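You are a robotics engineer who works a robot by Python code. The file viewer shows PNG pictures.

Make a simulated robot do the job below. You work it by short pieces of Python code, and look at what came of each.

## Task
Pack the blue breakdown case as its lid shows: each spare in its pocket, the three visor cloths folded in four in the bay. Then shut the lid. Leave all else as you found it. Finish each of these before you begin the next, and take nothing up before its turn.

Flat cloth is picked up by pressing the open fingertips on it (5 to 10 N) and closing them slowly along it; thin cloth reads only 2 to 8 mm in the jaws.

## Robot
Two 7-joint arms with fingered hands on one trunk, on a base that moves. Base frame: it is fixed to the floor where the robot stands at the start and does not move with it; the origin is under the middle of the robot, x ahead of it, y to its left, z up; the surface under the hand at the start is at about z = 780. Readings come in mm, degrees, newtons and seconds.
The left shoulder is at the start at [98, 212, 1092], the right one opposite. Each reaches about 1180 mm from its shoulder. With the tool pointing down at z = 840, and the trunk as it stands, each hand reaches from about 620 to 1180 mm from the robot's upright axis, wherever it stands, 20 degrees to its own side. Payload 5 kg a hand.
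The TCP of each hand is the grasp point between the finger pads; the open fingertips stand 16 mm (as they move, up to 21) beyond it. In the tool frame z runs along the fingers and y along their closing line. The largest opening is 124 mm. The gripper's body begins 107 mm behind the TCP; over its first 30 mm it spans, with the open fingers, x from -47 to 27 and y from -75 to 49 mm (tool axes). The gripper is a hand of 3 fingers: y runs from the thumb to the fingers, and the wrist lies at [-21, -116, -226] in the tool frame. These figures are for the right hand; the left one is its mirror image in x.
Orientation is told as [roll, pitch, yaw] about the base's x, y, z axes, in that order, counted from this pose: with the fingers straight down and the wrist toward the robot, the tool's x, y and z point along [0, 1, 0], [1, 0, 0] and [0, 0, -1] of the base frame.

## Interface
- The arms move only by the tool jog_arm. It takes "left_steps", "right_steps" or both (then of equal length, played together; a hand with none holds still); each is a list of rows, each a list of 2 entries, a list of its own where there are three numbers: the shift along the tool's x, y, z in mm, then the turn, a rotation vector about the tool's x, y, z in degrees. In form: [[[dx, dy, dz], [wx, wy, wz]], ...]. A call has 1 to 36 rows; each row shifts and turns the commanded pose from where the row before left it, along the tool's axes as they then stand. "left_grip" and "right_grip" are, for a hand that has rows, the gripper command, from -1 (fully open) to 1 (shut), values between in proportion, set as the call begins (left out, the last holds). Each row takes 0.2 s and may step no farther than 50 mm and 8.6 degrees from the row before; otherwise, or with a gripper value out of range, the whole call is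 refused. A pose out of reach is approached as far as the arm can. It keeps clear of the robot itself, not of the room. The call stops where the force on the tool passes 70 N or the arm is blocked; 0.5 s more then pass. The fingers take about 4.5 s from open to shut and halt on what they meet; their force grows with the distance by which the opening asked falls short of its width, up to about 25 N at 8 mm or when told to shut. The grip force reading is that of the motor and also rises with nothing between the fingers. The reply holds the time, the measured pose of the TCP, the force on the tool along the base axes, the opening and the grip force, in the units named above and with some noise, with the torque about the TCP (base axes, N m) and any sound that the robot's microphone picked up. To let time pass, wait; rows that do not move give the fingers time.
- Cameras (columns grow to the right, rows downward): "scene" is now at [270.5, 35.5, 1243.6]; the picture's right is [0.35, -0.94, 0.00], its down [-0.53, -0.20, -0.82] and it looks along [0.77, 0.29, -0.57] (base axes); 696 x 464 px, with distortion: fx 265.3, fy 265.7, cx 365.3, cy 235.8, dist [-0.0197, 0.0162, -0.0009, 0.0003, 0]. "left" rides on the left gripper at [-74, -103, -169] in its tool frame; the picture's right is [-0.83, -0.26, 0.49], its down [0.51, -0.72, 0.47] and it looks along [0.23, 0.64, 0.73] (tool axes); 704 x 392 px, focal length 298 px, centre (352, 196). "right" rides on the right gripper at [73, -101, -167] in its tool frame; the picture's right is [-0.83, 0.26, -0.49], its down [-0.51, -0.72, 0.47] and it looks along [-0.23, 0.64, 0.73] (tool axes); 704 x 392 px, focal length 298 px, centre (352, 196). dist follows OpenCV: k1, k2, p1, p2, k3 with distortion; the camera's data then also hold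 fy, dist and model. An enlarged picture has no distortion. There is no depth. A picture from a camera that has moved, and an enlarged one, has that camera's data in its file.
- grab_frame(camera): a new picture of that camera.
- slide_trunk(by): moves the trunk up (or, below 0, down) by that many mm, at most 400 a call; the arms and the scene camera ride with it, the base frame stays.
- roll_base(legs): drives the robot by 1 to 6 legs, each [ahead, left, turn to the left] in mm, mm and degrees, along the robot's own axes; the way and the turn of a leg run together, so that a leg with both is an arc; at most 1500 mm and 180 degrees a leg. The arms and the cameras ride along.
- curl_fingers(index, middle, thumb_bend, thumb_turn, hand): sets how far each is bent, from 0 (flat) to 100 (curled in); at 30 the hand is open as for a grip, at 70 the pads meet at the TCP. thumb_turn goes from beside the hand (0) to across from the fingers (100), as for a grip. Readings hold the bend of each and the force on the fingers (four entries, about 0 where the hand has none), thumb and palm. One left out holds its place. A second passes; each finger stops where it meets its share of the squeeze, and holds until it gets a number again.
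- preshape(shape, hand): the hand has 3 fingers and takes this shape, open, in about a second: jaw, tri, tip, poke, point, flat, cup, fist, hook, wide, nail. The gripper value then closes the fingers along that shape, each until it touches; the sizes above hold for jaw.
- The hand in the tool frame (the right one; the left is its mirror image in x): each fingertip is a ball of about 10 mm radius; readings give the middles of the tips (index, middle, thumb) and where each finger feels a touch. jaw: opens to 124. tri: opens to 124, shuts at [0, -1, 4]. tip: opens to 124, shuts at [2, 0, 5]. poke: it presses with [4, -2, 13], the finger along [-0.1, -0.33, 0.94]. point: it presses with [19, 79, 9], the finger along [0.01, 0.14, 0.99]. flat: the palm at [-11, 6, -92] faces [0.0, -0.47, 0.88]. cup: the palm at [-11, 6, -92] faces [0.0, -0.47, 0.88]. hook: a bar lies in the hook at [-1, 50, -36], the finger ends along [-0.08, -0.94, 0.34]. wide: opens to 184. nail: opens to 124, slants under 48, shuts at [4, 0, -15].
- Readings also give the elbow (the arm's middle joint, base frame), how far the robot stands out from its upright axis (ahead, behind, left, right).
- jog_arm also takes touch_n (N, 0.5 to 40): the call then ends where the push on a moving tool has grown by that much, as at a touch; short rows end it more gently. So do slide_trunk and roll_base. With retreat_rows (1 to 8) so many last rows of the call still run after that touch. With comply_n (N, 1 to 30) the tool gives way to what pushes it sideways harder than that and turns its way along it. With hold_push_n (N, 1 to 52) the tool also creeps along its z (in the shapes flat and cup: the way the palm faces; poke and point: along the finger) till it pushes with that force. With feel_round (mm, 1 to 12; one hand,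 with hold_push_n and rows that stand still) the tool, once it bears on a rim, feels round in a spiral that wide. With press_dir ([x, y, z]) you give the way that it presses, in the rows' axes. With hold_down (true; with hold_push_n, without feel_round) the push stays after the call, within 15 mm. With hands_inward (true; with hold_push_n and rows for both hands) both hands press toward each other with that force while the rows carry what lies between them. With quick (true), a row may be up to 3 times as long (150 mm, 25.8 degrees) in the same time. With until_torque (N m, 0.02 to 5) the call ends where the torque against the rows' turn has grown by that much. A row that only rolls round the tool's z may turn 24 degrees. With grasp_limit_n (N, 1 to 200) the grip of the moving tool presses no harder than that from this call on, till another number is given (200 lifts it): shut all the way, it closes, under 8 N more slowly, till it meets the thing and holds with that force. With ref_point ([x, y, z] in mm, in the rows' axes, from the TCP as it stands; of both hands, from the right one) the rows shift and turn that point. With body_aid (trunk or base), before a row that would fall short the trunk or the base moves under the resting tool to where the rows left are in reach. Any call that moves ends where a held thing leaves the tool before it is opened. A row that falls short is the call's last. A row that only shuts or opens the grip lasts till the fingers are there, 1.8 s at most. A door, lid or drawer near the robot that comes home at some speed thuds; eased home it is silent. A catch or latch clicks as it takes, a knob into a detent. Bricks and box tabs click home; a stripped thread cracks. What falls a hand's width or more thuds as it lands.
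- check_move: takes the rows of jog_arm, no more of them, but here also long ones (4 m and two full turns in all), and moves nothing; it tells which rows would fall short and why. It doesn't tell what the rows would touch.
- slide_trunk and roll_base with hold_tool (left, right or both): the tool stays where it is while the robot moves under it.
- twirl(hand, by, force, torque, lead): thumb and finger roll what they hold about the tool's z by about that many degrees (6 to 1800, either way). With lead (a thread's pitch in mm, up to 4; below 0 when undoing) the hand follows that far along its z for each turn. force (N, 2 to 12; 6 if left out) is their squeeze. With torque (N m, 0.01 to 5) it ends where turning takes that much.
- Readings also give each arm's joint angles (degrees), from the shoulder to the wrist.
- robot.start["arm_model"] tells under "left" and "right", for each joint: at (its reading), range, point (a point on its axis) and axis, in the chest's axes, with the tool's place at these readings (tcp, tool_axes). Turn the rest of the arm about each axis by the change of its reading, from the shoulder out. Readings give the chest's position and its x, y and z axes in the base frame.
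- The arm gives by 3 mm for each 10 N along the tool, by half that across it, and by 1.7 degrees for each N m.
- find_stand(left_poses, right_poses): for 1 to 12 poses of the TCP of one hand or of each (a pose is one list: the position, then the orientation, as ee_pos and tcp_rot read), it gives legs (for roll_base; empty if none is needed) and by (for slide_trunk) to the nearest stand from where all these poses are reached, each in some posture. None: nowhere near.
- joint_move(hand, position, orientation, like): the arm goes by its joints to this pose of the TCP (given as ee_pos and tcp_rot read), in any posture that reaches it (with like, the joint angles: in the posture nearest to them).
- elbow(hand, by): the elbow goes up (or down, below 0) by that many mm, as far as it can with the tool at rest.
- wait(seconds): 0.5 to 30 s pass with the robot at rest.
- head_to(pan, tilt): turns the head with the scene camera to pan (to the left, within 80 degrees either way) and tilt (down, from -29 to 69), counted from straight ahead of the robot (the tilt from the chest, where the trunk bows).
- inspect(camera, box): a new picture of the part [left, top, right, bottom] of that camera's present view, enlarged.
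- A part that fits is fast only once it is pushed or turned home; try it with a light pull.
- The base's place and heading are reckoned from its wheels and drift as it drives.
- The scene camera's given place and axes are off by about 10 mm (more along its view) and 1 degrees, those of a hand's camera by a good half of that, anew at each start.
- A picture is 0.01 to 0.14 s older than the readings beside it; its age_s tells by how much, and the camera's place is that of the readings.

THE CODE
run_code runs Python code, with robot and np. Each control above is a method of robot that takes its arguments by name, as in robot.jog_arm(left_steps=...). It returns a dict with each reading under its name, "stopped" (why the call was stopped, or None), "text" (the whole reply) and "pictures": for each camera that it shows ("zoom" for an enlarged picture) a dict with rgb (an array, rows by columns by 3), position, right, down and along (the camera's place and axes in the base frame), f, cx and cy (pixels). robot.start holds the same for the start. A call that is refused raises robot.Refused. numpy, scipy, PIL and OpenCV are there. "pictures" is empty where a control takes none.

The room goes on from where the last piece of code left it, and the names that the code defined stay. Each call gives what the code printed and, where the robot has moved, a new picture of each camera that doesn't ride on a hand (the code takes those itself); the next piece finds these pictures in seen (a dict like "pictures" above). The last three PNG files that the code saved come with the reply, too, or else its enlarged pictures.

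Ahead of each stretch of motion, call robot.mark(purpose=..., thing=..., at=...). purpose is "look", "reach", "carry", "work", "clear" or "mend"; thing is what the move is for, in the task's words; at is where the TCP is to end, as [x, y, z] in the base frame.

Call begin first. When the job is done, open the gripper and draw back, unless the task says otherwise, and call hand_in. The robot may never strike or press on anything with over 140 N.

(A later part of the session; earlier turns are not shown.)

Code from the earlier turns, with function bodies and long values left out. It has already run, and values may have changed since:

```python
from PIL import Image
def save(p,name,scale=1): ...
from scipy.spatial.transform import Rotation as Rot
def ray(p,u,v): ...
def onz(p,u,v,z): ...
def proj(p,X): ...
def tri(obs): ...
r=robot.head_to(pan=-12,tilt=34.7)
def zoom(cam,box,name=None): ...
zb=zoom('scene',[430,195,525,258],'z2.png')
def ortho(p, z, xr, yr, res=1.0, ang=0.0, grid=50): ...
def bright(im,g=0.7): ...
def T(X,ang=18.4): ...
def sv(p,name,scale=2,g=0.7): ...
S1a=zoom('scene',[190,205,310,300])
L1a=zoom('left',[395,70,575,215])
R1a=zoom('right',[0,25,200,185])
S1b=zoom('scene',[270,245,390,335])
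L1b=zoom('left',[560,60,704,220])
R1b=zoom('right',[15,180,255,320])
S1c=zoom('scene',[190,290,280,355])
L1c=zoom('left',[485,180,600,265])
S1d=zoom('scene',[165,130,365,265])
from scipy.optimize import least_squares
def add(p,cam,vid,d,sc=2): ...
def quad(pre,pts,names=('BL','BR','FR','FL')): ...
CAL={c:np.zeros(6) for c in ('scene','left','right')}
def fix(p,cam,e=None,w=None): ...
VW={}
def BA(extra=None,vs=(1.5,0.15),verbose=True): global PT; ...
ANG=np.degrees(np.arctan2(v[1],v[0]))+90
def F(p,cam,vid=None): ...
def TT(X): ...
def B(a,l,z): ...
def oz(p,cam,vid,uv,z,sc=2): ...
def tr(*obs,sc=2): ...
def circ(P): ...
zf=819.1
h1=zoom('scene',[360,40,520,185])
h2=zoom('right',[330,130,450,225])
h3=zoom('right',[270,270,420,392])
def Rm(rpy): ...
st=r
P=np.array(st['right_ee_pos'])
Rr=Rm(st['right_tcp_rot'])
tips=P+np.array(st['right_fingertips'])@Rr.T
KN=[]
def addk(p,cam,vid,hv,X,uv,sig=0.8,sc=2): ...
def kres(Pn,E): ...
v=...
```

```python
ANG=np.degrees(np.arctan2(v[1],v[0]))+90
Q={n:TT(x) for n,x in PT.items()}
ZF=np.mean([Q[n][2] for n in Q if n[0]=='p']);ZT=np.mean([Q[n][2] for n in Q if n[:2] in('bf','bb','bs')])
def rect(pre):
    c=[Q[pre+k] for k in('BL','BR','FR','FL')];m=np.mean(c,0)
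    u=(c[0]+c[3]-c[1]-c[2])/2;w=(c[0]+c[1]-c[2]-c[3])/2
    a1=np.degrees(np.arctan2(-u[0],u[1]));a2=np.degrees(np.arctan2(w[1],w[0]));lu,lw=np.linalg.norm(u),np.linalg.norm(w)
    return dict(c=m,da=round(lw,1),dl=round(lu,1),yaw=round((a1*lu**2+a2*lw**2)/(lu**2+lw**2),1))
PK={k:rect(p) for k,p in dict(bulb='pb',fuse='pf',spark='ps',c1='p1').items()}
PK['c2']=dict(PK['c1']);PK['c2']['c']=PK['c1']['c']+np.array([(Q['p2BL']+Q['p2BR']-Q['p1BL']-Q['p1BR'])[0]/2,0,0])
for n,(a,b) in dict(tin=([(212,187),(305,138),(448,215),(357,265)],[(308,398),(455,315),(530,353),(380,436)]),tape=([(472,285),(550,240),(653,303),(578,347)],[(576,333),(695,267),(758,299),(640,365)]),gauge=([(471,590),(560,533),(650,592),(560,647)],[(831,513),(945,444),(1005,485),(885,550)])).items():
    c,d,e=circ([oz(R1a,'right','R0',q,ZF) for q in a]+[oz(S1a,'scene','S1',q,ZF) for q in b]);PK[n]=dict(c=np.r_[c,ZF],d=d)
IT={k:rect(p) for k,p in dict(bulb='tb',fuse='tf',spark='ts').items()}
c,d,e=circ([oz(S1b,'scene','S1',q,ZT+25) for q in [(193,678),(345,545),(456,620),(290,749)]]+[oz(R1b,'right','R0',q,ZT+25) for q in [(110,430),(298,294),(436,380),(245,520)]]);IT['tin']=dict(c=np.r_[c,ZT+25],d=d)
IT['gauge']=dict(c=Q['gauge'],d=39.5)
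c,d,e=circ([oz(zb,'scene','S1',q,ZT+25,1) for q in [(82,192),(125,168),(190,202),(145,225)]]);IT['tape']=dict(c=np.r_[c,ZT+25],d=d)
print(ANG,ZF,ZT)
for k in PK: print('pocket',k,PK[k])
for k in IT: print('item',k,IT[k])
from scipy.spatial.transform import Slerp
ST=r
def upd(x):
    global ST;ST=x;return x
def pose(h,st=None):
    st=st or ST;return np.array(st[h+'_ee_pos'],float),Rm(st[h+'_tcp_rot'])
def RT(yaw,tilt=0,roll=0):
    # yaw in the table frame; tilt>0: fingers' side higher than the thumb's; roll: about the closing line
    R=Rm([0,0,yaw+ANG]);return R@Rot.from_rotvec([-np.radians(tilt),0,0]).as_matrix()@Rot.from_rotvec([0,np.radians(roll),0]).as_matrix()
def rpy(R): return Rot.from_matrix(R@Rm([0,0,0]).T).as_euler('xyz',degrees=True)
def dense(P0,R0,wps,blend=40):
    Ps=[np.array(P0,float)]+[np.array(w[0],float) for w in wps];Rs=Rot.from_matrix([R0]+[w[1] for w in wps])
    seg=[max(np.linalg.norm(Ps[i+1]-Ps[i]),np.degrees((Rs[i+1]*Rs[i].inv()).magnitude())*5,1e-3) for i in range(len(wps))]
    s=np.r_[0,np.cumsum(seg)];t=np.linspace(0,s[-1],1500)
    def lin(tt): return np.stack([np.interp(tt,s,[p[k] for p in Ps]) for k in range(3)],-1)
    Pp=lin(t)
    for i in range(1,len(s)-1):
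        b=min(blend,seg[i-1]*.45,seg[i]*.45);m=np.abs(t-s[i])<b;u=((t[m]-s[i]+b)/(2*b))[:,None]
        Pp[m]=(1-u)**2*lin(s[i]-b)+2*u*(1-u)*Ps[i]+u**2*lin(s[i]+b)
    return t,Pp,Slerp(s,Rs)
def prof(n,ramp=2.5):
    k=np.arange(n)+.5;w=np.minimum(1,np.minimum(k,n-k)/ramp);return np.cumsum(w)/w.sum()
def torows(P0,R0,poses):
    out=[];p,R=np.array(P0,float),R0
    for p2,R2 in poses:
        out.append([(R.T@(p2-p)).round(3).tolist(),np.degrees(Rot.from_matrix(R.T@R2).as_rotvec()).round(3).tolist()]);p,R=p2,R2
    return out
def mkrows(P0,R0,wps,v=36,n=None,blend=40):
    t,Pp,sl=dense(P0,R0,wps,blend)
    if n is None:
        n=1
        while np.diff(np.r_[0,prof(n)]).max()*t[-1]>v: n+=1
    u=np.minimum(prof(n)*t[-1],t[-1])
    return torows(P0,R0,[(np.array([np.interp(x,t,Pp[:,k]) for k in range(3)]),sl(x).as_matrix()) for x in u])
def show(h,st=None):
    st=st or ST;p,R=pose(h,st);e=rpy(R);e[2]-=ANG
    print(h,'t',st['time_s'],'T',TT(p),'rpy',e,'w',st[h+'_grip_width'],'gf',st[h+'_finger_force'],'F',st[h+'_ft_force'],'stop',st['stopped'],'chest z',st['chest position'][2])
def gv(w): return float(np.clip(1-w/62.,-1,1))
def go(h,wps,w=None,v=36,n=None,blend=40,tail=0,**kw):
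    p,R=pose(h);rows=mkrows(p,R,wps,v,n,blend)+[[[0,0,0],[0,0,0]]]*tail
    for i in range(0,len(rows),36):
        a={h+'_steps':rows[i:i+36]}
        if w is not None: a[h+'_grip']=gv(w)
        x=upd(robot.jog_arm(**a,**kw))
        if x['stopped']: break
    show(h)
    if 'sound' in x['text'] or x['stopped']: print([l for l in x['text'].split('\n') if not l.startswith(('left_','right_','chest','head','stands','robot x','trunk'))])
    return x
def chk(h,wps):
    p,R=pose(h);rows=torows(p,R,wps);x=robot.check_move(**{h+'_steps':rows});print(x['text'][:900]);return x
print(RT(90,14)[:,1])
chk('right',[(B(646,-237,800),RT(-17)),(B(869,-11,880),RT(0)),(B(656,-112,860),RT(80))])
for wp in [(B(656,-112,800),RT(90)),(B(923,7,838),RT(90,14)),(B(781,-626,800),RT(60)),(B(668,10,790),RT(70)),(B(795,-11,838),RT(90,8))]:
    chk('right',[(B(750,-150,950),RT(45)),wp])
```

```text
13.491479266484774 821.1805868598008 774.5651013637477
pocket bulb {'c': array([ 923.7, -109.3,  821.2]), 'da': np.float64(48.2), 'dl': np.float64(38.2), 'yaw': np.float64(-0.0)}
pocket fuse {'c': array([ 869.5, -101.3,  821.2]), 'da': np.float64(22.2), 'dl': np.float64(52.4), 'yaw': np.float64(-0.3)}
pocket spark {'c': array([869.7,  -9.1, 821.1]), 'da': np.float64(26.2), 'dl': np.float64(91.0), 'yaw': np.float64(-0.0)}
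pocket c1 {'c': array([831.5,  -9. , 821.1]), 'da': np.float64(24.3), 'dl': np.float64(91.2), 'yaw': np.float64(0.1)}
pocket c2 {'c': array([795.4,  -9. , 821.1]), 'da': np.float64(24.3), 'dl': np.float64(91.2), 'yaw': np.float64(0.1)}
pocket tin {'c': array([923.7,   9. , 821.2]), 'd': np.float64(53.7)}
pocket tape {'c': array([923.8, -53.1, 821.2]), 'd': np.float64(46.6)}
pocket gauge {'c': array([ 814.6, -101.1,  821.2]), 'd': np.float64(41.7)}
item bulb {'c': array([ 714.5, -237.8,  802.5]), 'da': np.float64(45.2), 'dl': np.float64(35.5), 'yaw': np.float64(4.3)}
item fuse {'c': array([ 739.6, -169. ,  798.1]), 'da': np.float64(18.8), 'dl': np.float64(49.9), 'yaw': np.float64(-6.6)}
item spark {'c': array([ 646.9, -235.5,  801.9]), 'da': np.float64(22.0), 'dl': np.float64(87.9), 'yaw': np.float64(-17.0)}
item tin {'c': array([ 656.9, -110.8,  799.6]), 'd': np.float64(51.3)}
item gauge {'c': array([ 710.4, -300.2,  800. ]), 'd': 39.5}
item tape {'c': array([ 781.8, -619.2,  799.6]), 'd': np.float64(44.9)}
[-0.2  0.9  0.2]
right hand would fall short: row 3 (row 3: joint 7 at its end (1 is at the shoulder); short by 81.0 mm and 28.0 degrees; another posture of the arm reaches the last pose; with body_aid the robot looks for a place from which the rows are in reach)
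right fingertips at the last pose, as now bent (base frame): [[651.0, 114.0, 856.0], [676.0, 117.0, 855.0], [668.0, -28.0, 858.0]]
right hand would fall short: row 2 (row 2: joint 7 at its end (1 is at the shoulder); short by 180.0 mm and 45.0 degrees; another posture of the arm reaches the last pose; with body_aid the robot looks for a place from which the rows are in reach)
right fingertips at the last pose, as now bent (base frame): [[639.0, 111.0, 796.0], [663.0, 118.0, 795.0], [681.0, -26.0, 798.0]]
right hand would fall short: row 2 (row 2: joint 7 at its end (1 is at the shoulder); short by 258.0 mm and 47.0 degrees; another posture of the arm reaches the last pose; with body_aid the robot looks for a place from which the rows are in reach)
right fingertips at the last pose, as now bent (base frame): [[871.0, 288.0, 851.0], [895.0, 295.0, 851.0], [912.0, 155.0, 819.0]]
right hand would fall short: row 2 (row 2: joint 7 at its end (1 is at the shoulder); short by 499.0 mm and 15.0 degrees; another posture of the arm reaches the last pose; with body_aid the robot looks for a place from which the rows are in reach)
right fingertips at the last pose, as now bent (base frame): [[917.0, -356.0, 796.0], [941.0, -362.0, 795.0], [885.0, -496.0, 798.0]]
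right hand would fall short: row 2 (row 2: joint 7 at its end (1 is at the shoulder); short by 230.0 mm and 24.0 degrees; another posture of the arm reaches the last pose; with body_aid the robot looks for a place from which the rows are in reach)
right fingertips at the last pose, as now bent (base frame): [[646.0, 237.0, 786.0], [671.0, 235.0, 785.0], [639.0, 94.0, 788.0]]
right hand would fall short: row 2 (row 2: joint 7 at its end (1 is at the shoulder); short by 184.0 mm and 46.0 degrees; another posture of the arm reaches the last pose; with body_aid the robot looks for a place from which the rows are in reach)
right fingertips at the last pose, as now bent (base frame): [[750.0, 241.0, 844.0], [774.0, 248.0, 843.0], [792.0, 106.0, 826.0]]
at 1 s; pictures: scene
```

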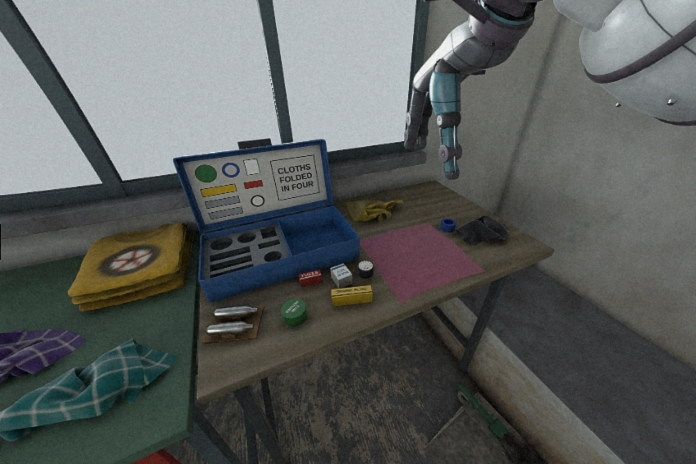

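```python
AM=robot.start['arm_model']
def chest(st=None):
    st=st or ST;return np.array(st['chest position'],float),np.array(st['chest axes'],float).T
def fk(h,q,ch=None,pts=False):
    m=AM[h];cp,cR=ch or chest();R=np.eye(3);t=np.zeros(3);J=[]
    for i in range(7):
        ax=np.array(m['axis'][i]);ax=ax/np.linalg.norm(ax);p=np.array(m['point'][i])
        J.append(cp+cR@(R@p+t))
        Ri=Rot.from_rotvec(ax*np.radians(q[i]-m['at'][i])).as_matrix()
        t=t+R@(p-Ri@p);R=R@Ri
    Pp=cp+cR@(R@np.array(m['tcp'])+t);Rt=cR@R@np.array(m['tool_axes']).T
    return (Pp,Rt,J) if pts else (Pp,Rt)
def ik(h,Pt,Rt,q0,ch=None,wq=0.02):
    rg=np.array(AM[h]['range'],float);q0=np.clip(np.array(q0,float),rg[:,0]+1.01,rg[:,1]-1.01)
    def f(q):
        p,R=fk(h,q,ch);return np.r_[p-Pt,np.degrees(Rot.from_matrix(R@Rt.T).as_rotvec())*4,(q-q0)*wq]
    s=least_squares(f,q0,bounds=(rg[:,0]+1,rg[:,1]-1),max_nfev=60);return s.x,np.linalg.norm(s.fun[:6])
for h in('left','right'):
    print(h,fk(h,ST[h+'_joint angles'])[0],ST[h+'_ee_pos'])
for h in('right','left'):
    q0=np.array(ST[h+'_joint angles'])
    for nm,X in dict(tin=B(923,7,838),cart=B(668,10,790),gauge=B(710,-300,800),tape=B(781,-620,800)).items():
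        for yaw in(-110,-90,-45,0,45,90):
            q,e=ik(h,X,RT(yaw),q0);print(h,nm,yaw,q.round(0),round(e,1),fk(h,q,pts=True)[2][3].round(0))
```

```text
left [ 571.8  350.1 1143. ] [572.1, 350.3, 1142.4]
right [ 680.5 -213.2 1095. ] [680.5, -213.1, 1094.3]
right tin -110 [ 124.  -22.  -90.   26. -115.  112.  -41.] 34.9 [ 528.    1. 1080.]
right tin -90 [ 124.  -22.  -90.   28. -123.  108.  -58.] 11.0 [ 528.    1. 1076.]
right tin -45 [ 121.   -7.  -86.   59. -133.   95.  -86.] 0.0 [ 568. -121. 1055.]
right tin 0 [ 119.    4.  -82.   71. -129.   72. -124.] 0.0 [ 574. -213. 1036.]
right tin 45 [ 130.    8. -101.   69.  -90.   43. -171.] 22.7 [ 576. -244. 1120.]
right tin 90 [ 141.   -8. -146.   44. -163.  -59.  -95.] 37.0 [ 560. -123. 1186.]
right cart -110 [ 129.   -4. -103.   83.  -83.  114.    3.] 0.0 [ 573. -144. 1112.]
right cart -90 [ 129.   -2. -102.   90.  -95.  114.  -13.] 0.0 [ 575. -160. 1107.]
right cart -45 [ 116.    7.  -90.  106. -130.  114.  -56.] 0.0 [ 570. -234. 1012.]
right cart 0 [ 111.   18.  -85.  115. -139.   90. -100.] 0.0 [ 550. -323.  976.]
right cart 45 [ 109.   25.  -81.  111. -121.   64. -151.] 0.0 [ 531. -379.  969.]
right cart 90 [ 160.   -0. -146.   98. -160.  -28. -101.] 0.0 [ 511. -189. 1334.]
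right gauge -110 [ 129.   26. -103.   93.  -99.  114.  -19.] 0.0 [ 543. -390. 1110.]
right gauge -90 [ 125.   30.  -96.  100. -113.  114.  -37.] 0.0 [ 530. -419. 1078.]
right gauge -45 [ 111.   40.  -80.  113. -137.  101.  -82.] 0.0 [ 477. -490.  996.]
right gauge 0 [ 109.   49.  -77.  114. -129.   71. -126.] 0.0 [ 423. -552. 1000.]
right gauge 45 [ 151.   44. -133.  109.  -90.   24. -171.] 27.0 [ 438. -523. 1226.]
right gauge 90 [ 157.   37. -146.  114. -121.    5. -171.] 136.0 [ 450. -484. 1270.]
right tape -110 [ 115.   38.  -79.   67. -132.  111.  -62.] 0.0 [ 490. -480. 1024.]
right tape -90 [ 114.   44.  -79.   76. -135.  102.  -76.] 0.0 [ 463. -516. 1024.]
right tape -45 [ 111.   54.  -77.   87. -132.   75. -113.] 0.0 [ 399. -579. 1023.]
right tape 0 [ 107.   57.  -70.   81. -106.   56. -170.] 0.0 [ 373. -597. 1012.]
right tape 45 [ 154.   52. -146.   93. -103.   13. -171.] 122.2 [ 385. -576. 1215.]
right tape 90 [ 120.   25. -146.    3. -163. -106. -121.] 73.3 [ 534. -396. 1014.]
left tin -110 [108.  32. -54.  57.  99. -93. -73.] 0.0 [507. 437. 983.]
left tin -90 [106.  37. -56.  68.  96. -81. -52.] 0.0 [479. 479. 975.]
left tin -45 [109.  47. -68.  87.  74. -62.   6.] 0.0 [ 439.  537. 1002.]
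left tin 0 [112.  44. -74.  94.  48. -79.  63.] 0.0 [ 458.  519. 1015.]
left tin 45 [ 116.   34.  -78.   86.   45. -106.  102.] 0.0 [ 509.  451. 1026.]
left tin 90 [ 129.   24.  -99.   66.   73. -114.  142.] 0.0 [ 550.  370. 1107.]
left cart -110 [ 94.  54. -58. 109. 102. -75. -49.] 0.0 [366. 582. 946.]
left cart -90 [ 96.  59. -63. 115.  93. -63. -28.] 0.0 [342. 607. 972.]
left cart -45 [101.  63. -72. 128.  58. -62.  36.] 0.0 [328. 622. 998.]
left cart 0 [103.  54. -75. 132.  40. -94.  86.] 0.0 [387. 577. 977.]
left cart 45 [ 120.   43.  -94.  124.   57. -114.  136.] 0.0 [ 472.  509. 1052.]
left cart 90 [ 130.   36. -104.  109.   88. -114.  171.] 24.5 [ 506.  463. 1111.]
left gauge -110 [105.  19. -66.  83.  91. -74. -39.] 0.0 [535. 334. 937.]
left gauge -90 [106.  23. -71.  91.  81. -65. -14.] 0.0 [530. 366. 952.]
left gauge -45 [110.  24. -78. 102.  50. -72.  47.] 0.0 [535. 370. 974.]
left gauge 0 [113.  15. -83. 100.  41. -99.  92.] 0.0 [558. 301. 989.]
left gauge 45 [ 122.    5.  -93.   85.   61. -114.  135.] 0.0 [ 576.  216. 1055.]
left gauge 90 [ 130.   -4. -105.   66.   95. -114.  171.] 0.0 [ 572.  144. 1115.]
left tape -110 [121. -22. -90.  20. 118. -58. -64.] 49.3 [ 526.   -1. 1052.]
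left tape -90 [121. -22. -90.  22. 109. -51. -40.] 25.9 [ 526.   -1. 1052.]
left tape -45 [120. -22. -90.  32.  68. -53.  29.] 4.2 [ 526.   -1. 1051.]
left tape 0 [120. -22. -90.  41.  47. -73.  82.] 39.4 [ 525.   -1. 1045.]
left tape 45 [120. -22. -90.  42.  52. -89. 120.] 98.5 [ 526.   -1. 1050.]
left tape 90 [122. -22. -90.  37.  72. -96. 159.] 147.4 [ 527.   -1. 1064.]
at 1 s; pictures: none, as the robot has not moved
```

```python
robot.mark(purpose='look',thing='the floor to the right, before driving',at=[680,-213,1094])
upd(robot.head_to(pan=-68,tilt=55))
s2=robot.grab_frame(camera='scene')['pictures']['scene']
Image.fromarray(bright(ortho(fix(s2,'scene'),0,(-700,900),(-1700,100),2.0,ANG,100),0.55)).save('a.png')
```

```text
at 3 s; pictures: scene, a.png
```

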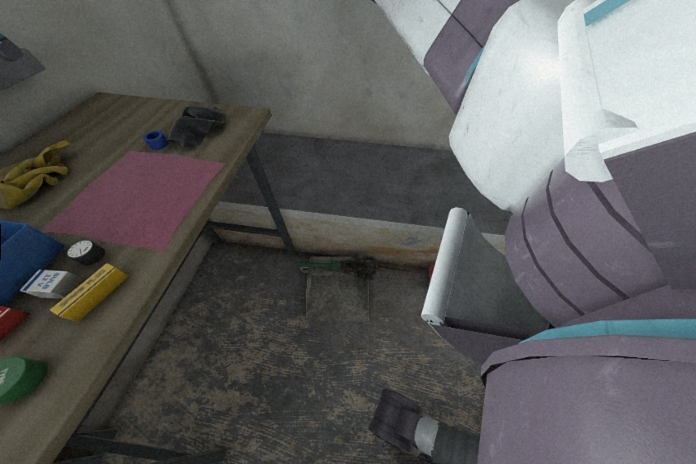

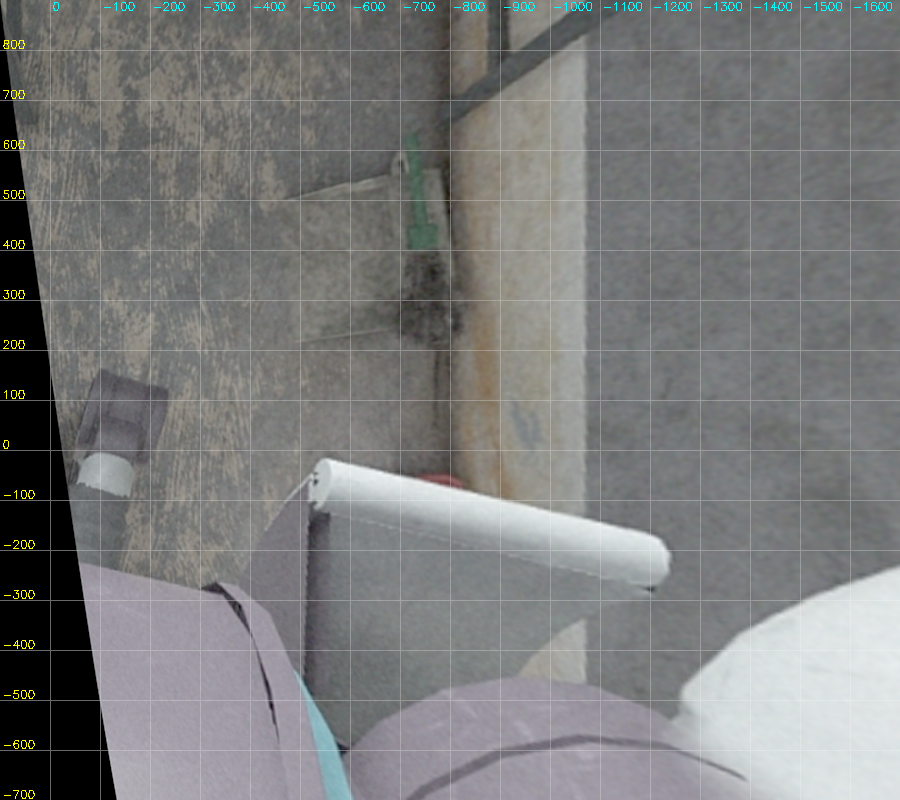

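```python
f1=zoom('scene',[280,220,480,350]);sv(f1,'a.png',2,0.5)
f2=zoom('scene',[330,340,520,464]);sv(f2,'b.png',2,0.5)
print(TT(s2['position']))
for z in (0,100,200,300,400): print(z,oz(s2,'scene',None,(431,272),z,1))
```

```text
[ 183.6 -121.1 1211.3]
0 [ -65.3 -776.     0. ]
100 [ -44.  -721.6  100. ]
200 [ -22.6 -667.2  200. ]
300 [  -1.3 -612.8  300. ]
400 [  20.  -558.4  400. ]
at 3 s; pictures: a.png, b.png
```

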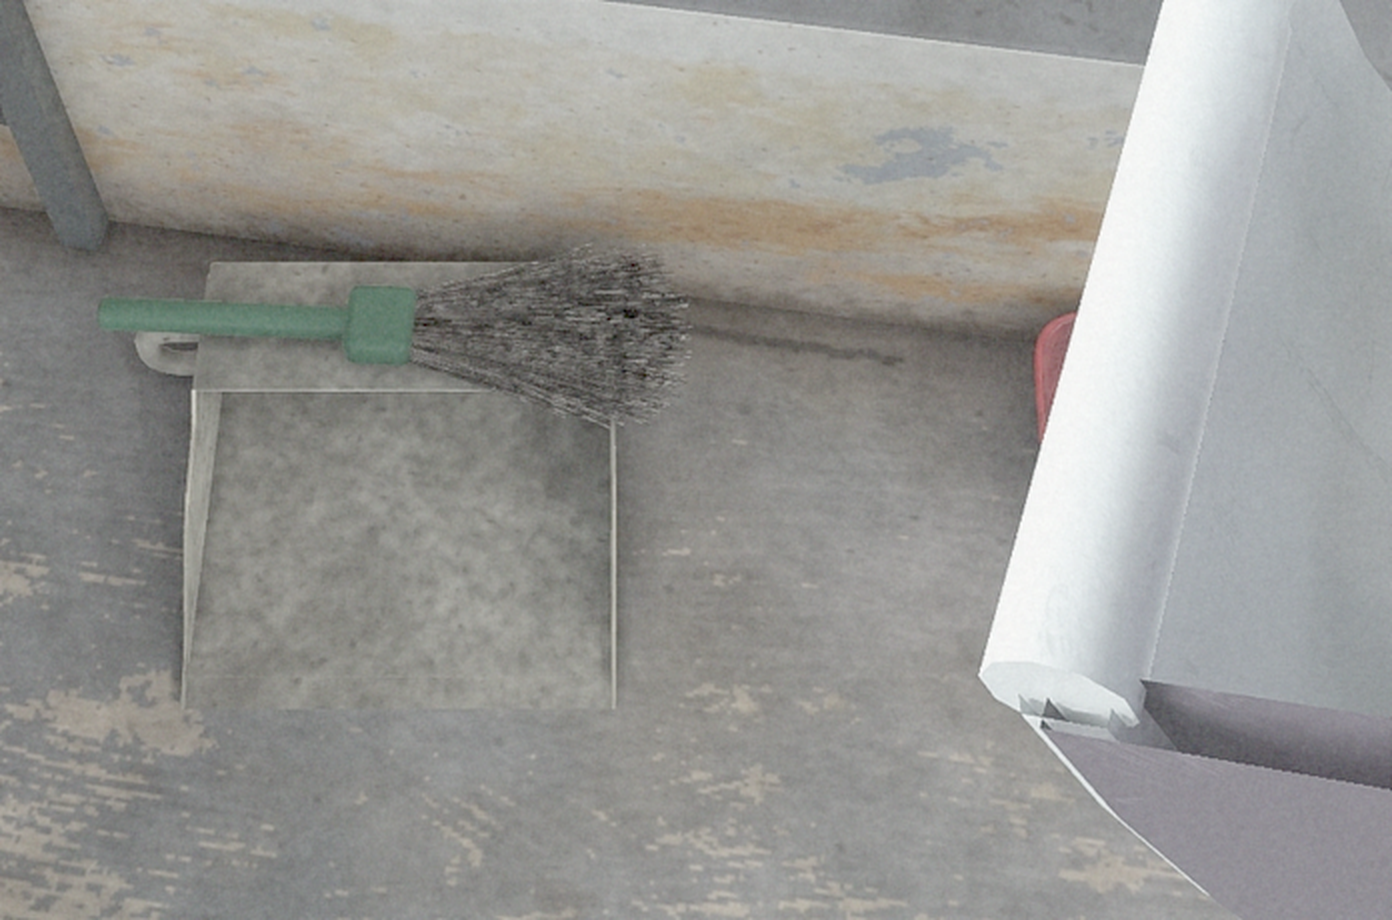

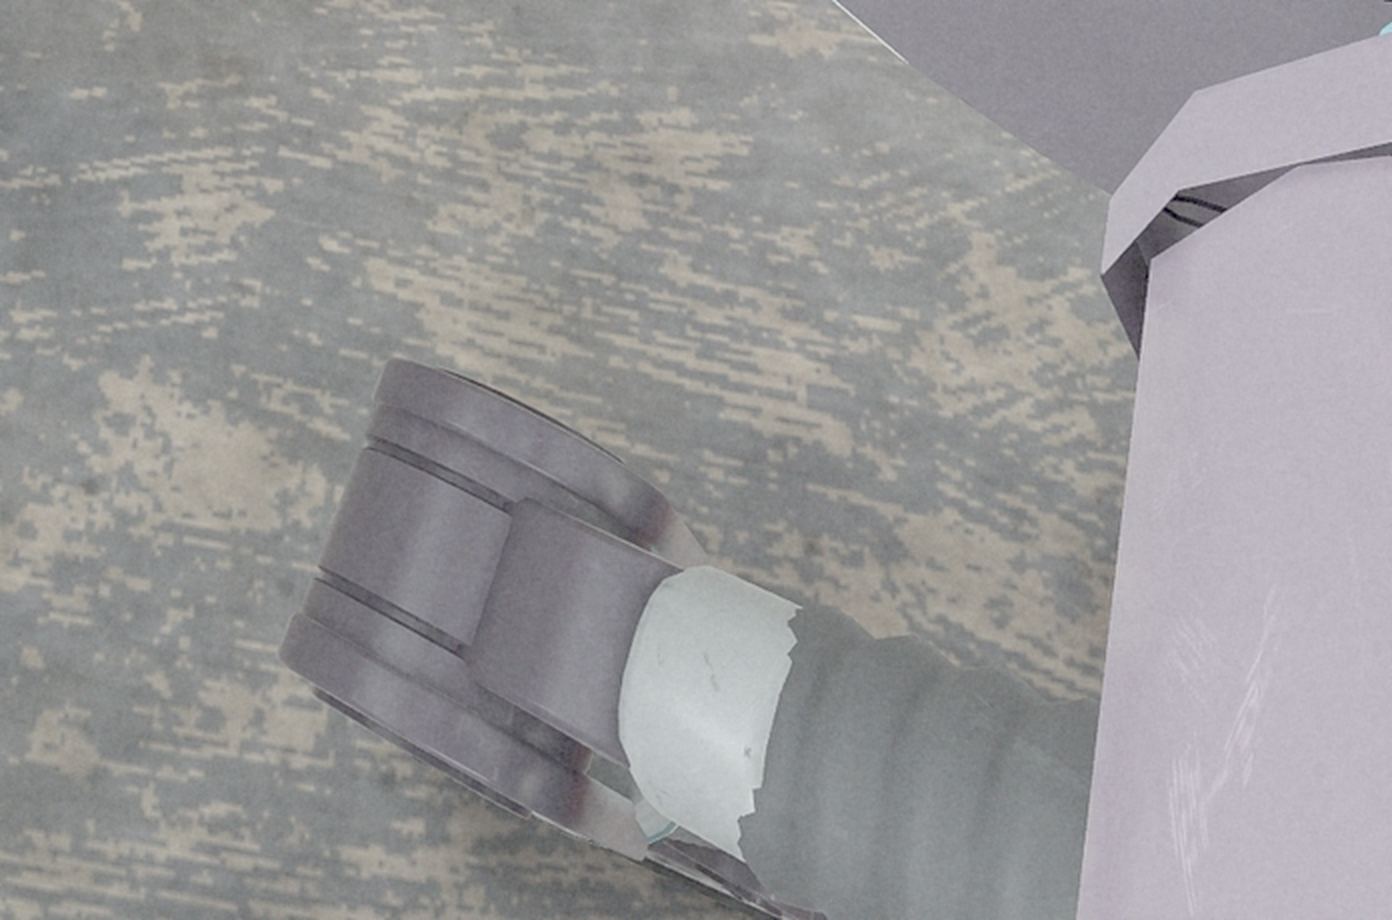

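```python
CP0,CR0=np.array([81.7,0,1103.5]),np.array(robot.start['chest axes']).T
def chestat(a,l,hd):
    Rz=Rot.from_euler('z',hd+ANG,degrees=True).as_matrix();return B(a,l,0)+Rz@CP0,Rz@CR0
qL=np.array(ST['left_joint angles']);qR=np.array(ST['right_joint angles'])
tests=[('left',(923,9,838),-90,-8),('left',(670,10,790),-110,0),('left',(782,-620,800),-70,0),('left',(647,-235,800),-17,0),('left',(739,-169,797),-97,0),
('left',(590,-360,790),0,0),('left',(590,-360,790),-90,0),('left',(820,-380,790),0,0),('left',(820,-380,790),-90,0),('left',(700,-600,790),-90,0),('left',(700,-500,1050),-30,0),
('right',(590,-580,790),0,0),('right',(820,-600,790),0,0),('right',(820,-600,790),30,0),('right',(1040,-440,790),0,0),('right',(980,-600,790),0,0),('right',(680,-760,790),0,0),('right',(680,-760,790),-60,0),('right',(590,-360,790),0,0),('right',(865,-230,790),0,0),('right',(700,-700,1050),0,0)]
for stand in [(-20,-180,0),(-20,-180,-12),(-20,-180,-25),(0,-100,-25)]:
    ch=chestat(*stand);print(stand)
    for h,X,yaw,tl in tests:
        q,e=ik(h,B(*X),RT(yaw,tl),qL if h=='left' else qR,ch)
        rg=np.array(AM[h]['range']);mg=np.minimum(q-rg[:,0],rg[:,1]-q)
        if e>1 or mg.min()<10: print('   ',h,X,yaw,q.round(0),round(e,1))
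```

```text
(-20, -180, 0)
    left (782, -620, 800) -70 [113. -16. -75.  47.  75. -58. -11.] 0.0
    right (820, -600, 790) 30 [ 150.   61. -134.   94.  -90.   30. -171.] 33.0
    right (590, -360, 790) 0 [ 105.   62.  -79.  137. -138.   82. -104.] 0.0
(-20, -180, -12)
    left (590, -360, 790) 0 [ 108.   26.  -82.  123.   39. -108.   99.] 0.0
    right (820, -600, 790) 30 [ 140.   45. -121.   88.  -90.   31. -171.] 37.0
    right (1040, -440, 790) 0 [ 117.    8.  -76.   36. -117.   55. -162.] 0.0
    right (980, -600, 790) 0 [ 114.   26.  -73.   50. -114.   56. -167.] 0.0
(-20, -180, -25)
    left (647, -235, 800) -17 [102.  65. -73. 135.  43. -84.  77.] 0.0
    left (590, -360, 790) 0 [ 105.   41.  -78.  131.   40. -110.  103.] 0.0
    right (820, -600, 790) 30 [ 135.   27. -116.   80.  -90.   32. -171.] 46.4
    right (1040, -440, 790) 0 [ 121.  -15.  -98.   15.  -91.   44. -171.] 20.6
    right (980, -600, 790) 0 [ 123.    4.  -99.   34.  -90.   45. -171.] 9.9
    right (680, -760, 790) 0 [ 108.   49.  -73.   91. -112.   58. -163.] 0.0
(0, -100, -25)
    left (590, -360, 790) 0 [ 107.   30.  -81.  124.   40. -113.  106.] 0.0
    right (820, -600, 790) 30 [ 139.   32. -123.   82.  -90.   26. -171.] 63.0
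    right (1040, -440, 790) 0 [ 122.   -6.  -99.   23.  -90.   44. -171.] 16.4
    right (980, -600, 790) 0 [ 124.   11. -100.   39.  -90.   43. -171.] 20.6
    right (680, -760, 790) 0 [ 122.   54.  -93.   85.  -98.   47. -171.] 0.1
    right (700, -700, 1050) 0 [ 124.   46.  -64.   85. -102.   78. -168.] 0.0
at 3 s; pictures: none, as the robot has not moved
```

```python
robot.mark(purpose='reach',thing='the spares (stand square to the table)',at=B(550,160,1142).tolist())
upd(robot.head_to(pan=0,tilt=38))
x=upd(robot.roll_base(legs=[[3,-187,13.7]]))
print(x['text'])
show('left');show('right')
```

```text
time_s: 10.6
left_ee_pos: [531.0, 311.3, 1142.6]
left_tcp_rot: [-0.1, -0.2, 7.8]
left_ft_force: [0.1, 0.2, 0.2]
left_ft_torque: [-0.03, 0.04, -0.03]
left_grip_width: 123.8
left_finger_force: 0.2
left_shape: jaw
left_bend: [30.0, 30.0, 30.0, 97.0]
left_finger forces: [0.0, 0.0, 0.0, 0.1, 0.0, 0.0]
left_fingertips: [[-9.1, 70.8, 4.0], [16.1, 71.7, 4.7], [-0.2, -71.4, 1.6]]
left_joint angles: [131.0, 76.5, -53.8, 126.6, 87.0, -98.1, 47.8]
left_elbow: [155.0, 584.1, 1125.0]
right_ee_pos: [712.4, -233.1, 1094.5]
right_tcp_rot: [-0.1, 0.3, 7.5]
right_ft_force: [0.6, -0.2, -0.4]
right_ft_torque: [0.04, 0.06, 0.04]
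right_grip_width: 123.8
right_finger_force: 0.1
right_shape: jaw
right_bend: [30.0, 30.0, 30.0, 97.0]
right_finger forces: [0.0, 0.0, 0.0, 0.1, 0.0, 0.1]
right_fingertips: [[8.9, 71.6, 4.3], [-15.9, 71.7, 5.7], [-0.3, -72.1, 2.2]]
right_joint angles: [130.5, 56.4, -64.0, 120.3, -105.8, 97.3, -121.1]
right_elbow: [472.0, -646.7, 1131.0]
trunk travel left (down, up): [-281.0, 283.0]
robot x, y, heading: [7.9, -111.4, 7.5]
stands out: [780.0, 300.0, 760.0, 680.0]
chest position: [90.9, -100.3, 1103.4]
chest axes: [[0.8031, 0.1062, -0.5863], [-0.1311, 0.9914, 0.0], [0.5812, 0.0769, 0.8101]]
head pan, tilt: [0.0, 38.0]
stops so far: 1
stopped in leg 1: the robot was blocked (the scanner: something stands in the base's way); the commanded pose is now the measured one
left t 10.6 T [ 589.   178.8 1142.6] rpy [-0.1 -0.2 -5.7] w 123.8 gf 0.2 F [0.1, 0.2, 0.2] stop stopped in leg 1: the robot was blocked (the scanner: something stands in the base's way); the commanded pose is now the measured one chest z 1103.4
right t 10.6 T [ 638.4 -392.9 1094.5] rpy [-0.1  0.3 -6. ] w 123.8 gf 0.1 F [0.6, -0.2, -0.4] stop stopped in leg 1: the robot was blocked (the scanner: something stands in the base's way); the commanded pose is now the measured one chest z 1103.4
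at 11 s; pictures: scene
```

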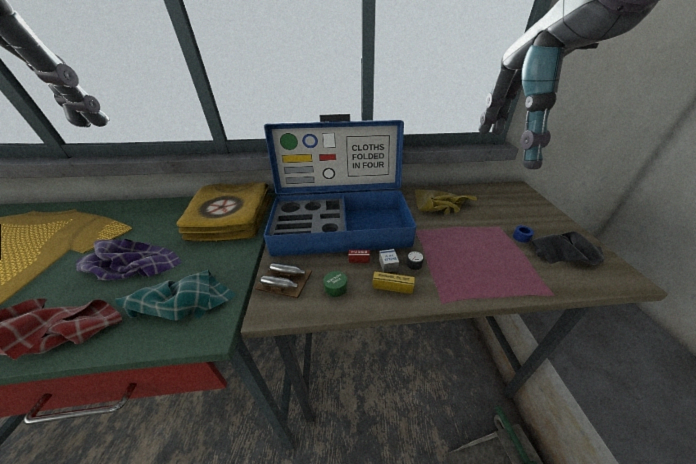

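```python
for h,X,yaw,tl in tests+[('left',(782,-620,800),-50,0),('left',(782,-620,880),-70,0)]:
    q,e=ik(h,B(*X),RT(yaw,tl),qL if h=='left' else qR)
    rg=np.array(AM[h]['range']);mg=np.minimum(q-rg[:,0],rg[:,1]-q)
    if e>1 or mg.min()<10: print('   ',h,X,yaw,q.round(0),round(e,1))
def zoomat(cam,X,half,full=None):
    # enlarged picture round a base-frame point; half = half width in mm
    p=full or robot.grab_frame(camera=cam)['pictures'][cam]
    q=fix(p,cam);uv=proj(q,X)[0];d=(np.array(X)-q['position'])@q['along'];H,W=p['rgb'].shape[:2]
    hw=max(half*p['f']/d,W/12);hh=hw*H/W
    u=np.clip(uv[0],hw,W-hw);v=np.clip(uv[1],hh,H-hh)
    return zoom(cam,[round(u-hw),round(v-hh),round(u+hw),round(v+hh)])
S2a=zoomat('scene',B(850,-70,821),170);L2a=zoomat('left',B(850,-70,821),190);R2a=zoomat('right',B(800,-130,810),230)
sv(S2a,'a.png');sv(L2a,'b.png');sv(R2a,'c.png')
```

```text
left (782, -620, 800) -70 [114. -18. -74.  40.  75. -57. -11.] 0.0
    left (590, -360, 790) 0 [ 110.   10.  -85.  112.   40. -106.   99.] 0.0
    right (820, -600, 790) 30 [ 150.   55. -136.   90.  -90.   25. -171.] 52.8
    right (1040, -440, 790) 0 [ 115.   23.  -74.   45. -115.   55. -163.] 0.0
    right (980, -600, 790) 0 [ 117.   38.  -82.   52. -103.   51. -171.] 0.1
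    right (680, -760, 790) 0 [ 107.   80.  -77.   94. -100.   48. -170.] 0.0
    right (590, -360, 790) 0 [ 105.   63.  -78.  134. -135.   76. -112.] 0.0
    right (700, -700, 1050) 0 [ 123.   73.  -63.   94.  -99.   78. -166.] 0.0
    left (782, -620, 800) -50 [116. -16. -81.  47.  62. -57.  22.] 0.0
    left (782, -620, 880) -70 [120. -18. -72.  41.  76. -62.  -9.] 0.0
at 11 s; pictures: a.png, b.png, c.png
```

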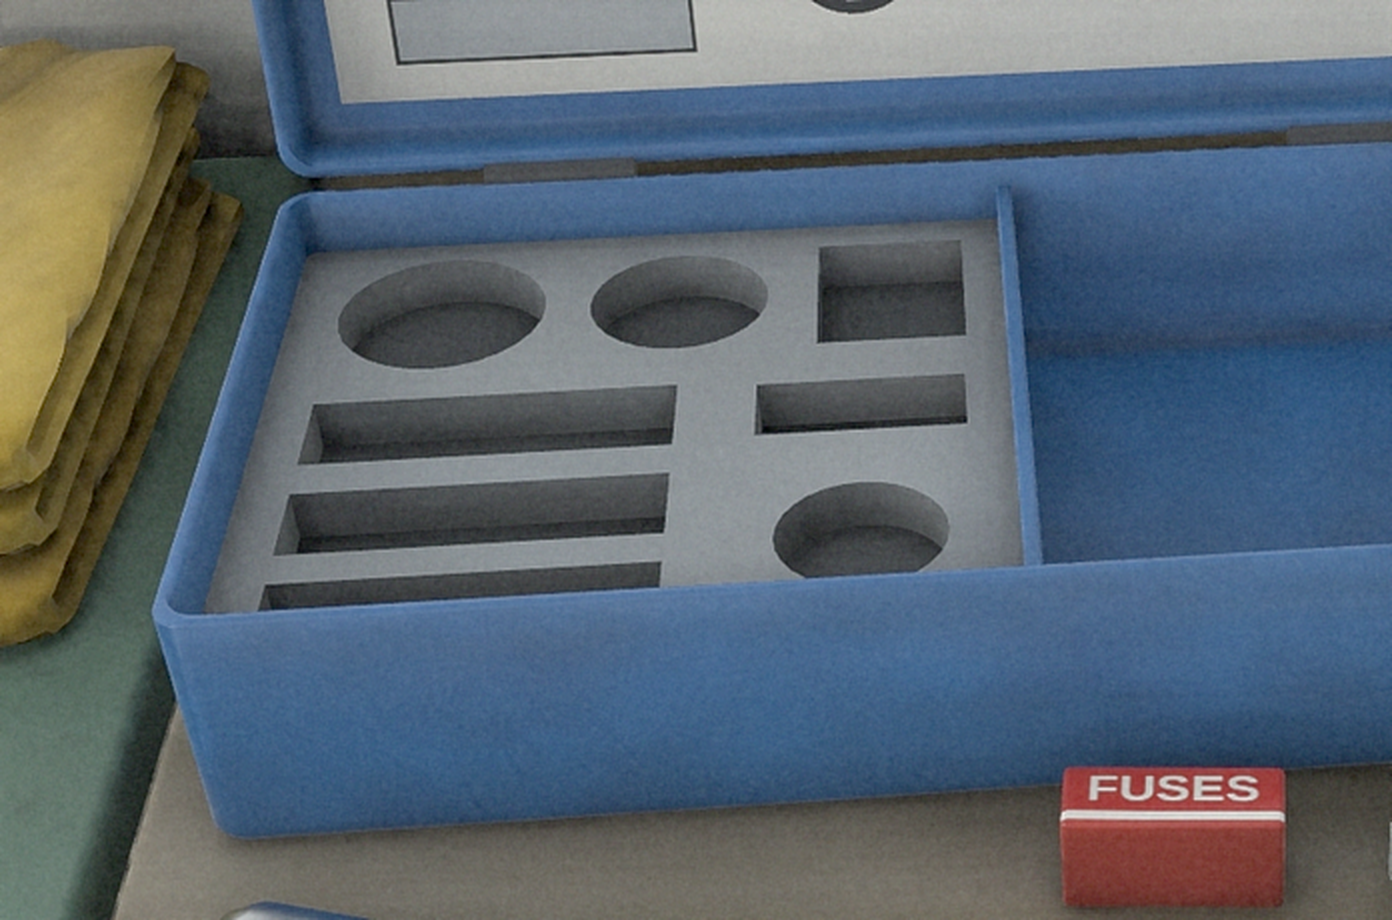

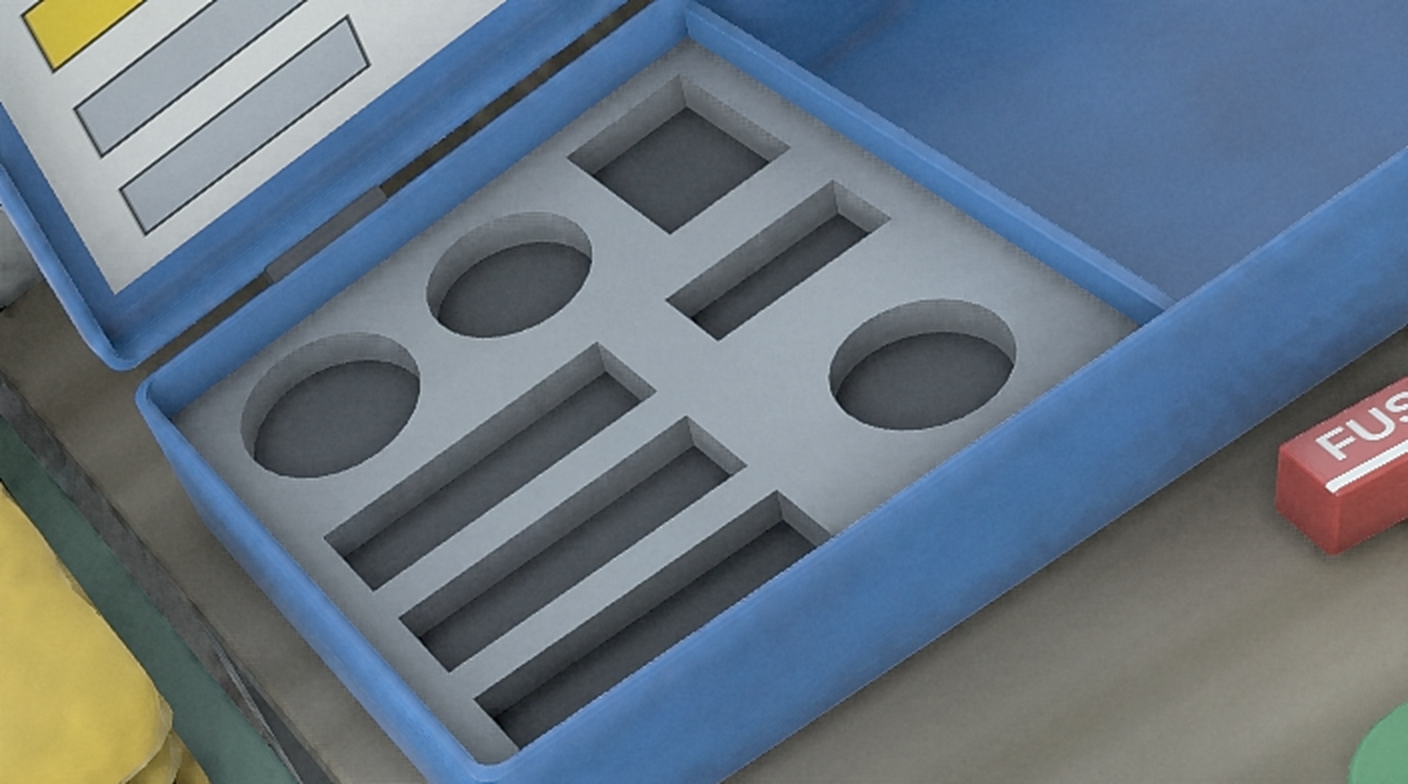

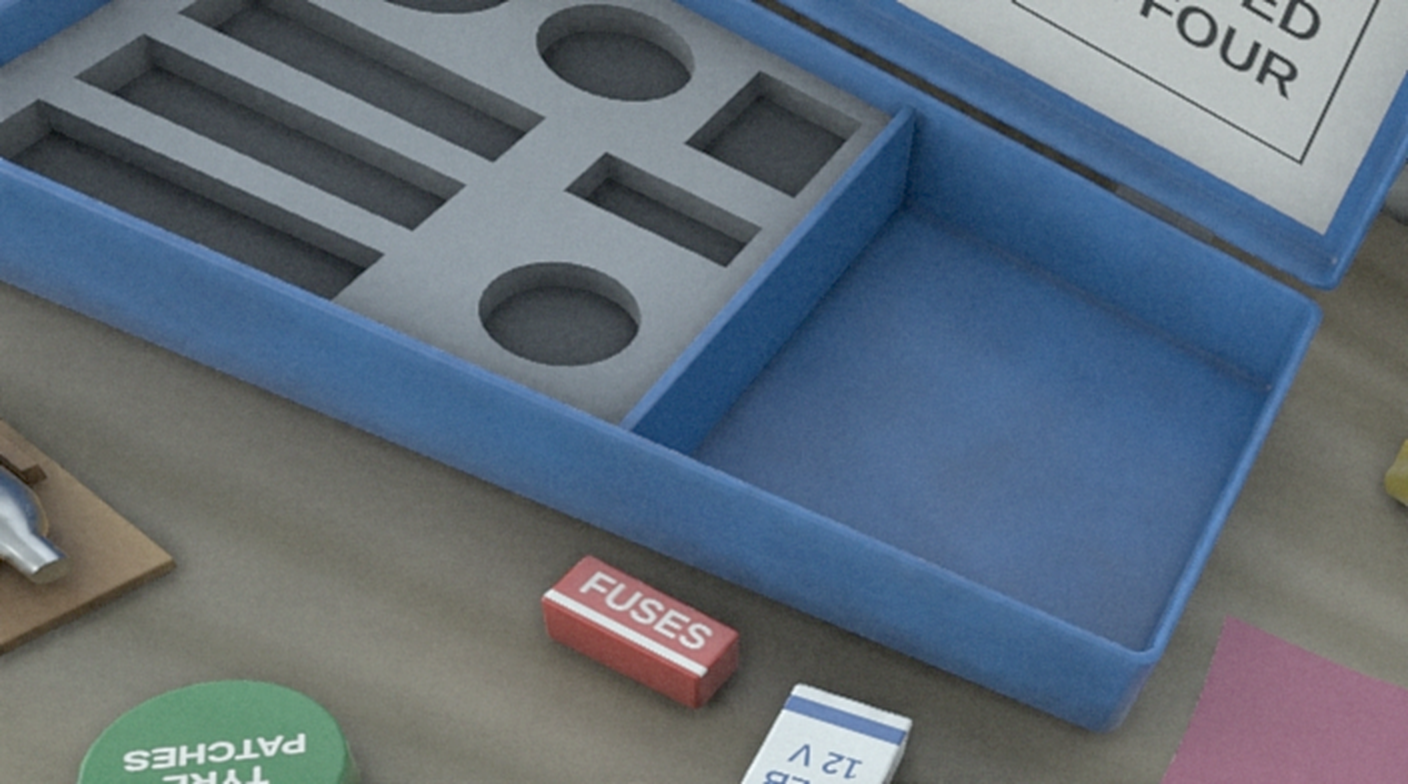

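```python
def tipsof(h,st=None):
    st=st or ST;p,R=pose(h,st);return p+np.array(st[h+'_fingertips'])@R.T
tl=tipsof('left');tR2=tipsof('right')
hl1=zoomat('left',tl[:2].mean(0),55);hl2=zoomat('scene',tl[:2].mean(0),60);S2b=zoomat('scene',B(690,-200,790),165)
sv(hl1,'a.png',2,.6);sv(hl2,'b.png',2,.6);sv(S2b,'c.png')
print(proj(fix(hl1,'left'),tl)*2,proj(fix(hl2,'scene'),tl)*2)
```

```text
[[ 832.8  313.7]
 [ 578.5  476. ]
 [1320.6 2397.5]] [[ 795.2  456.1]
 [ 566.6  460.1]
 [-949.4  939. ]]
at 11 s; pictures: a.png, b.png, c.png
```

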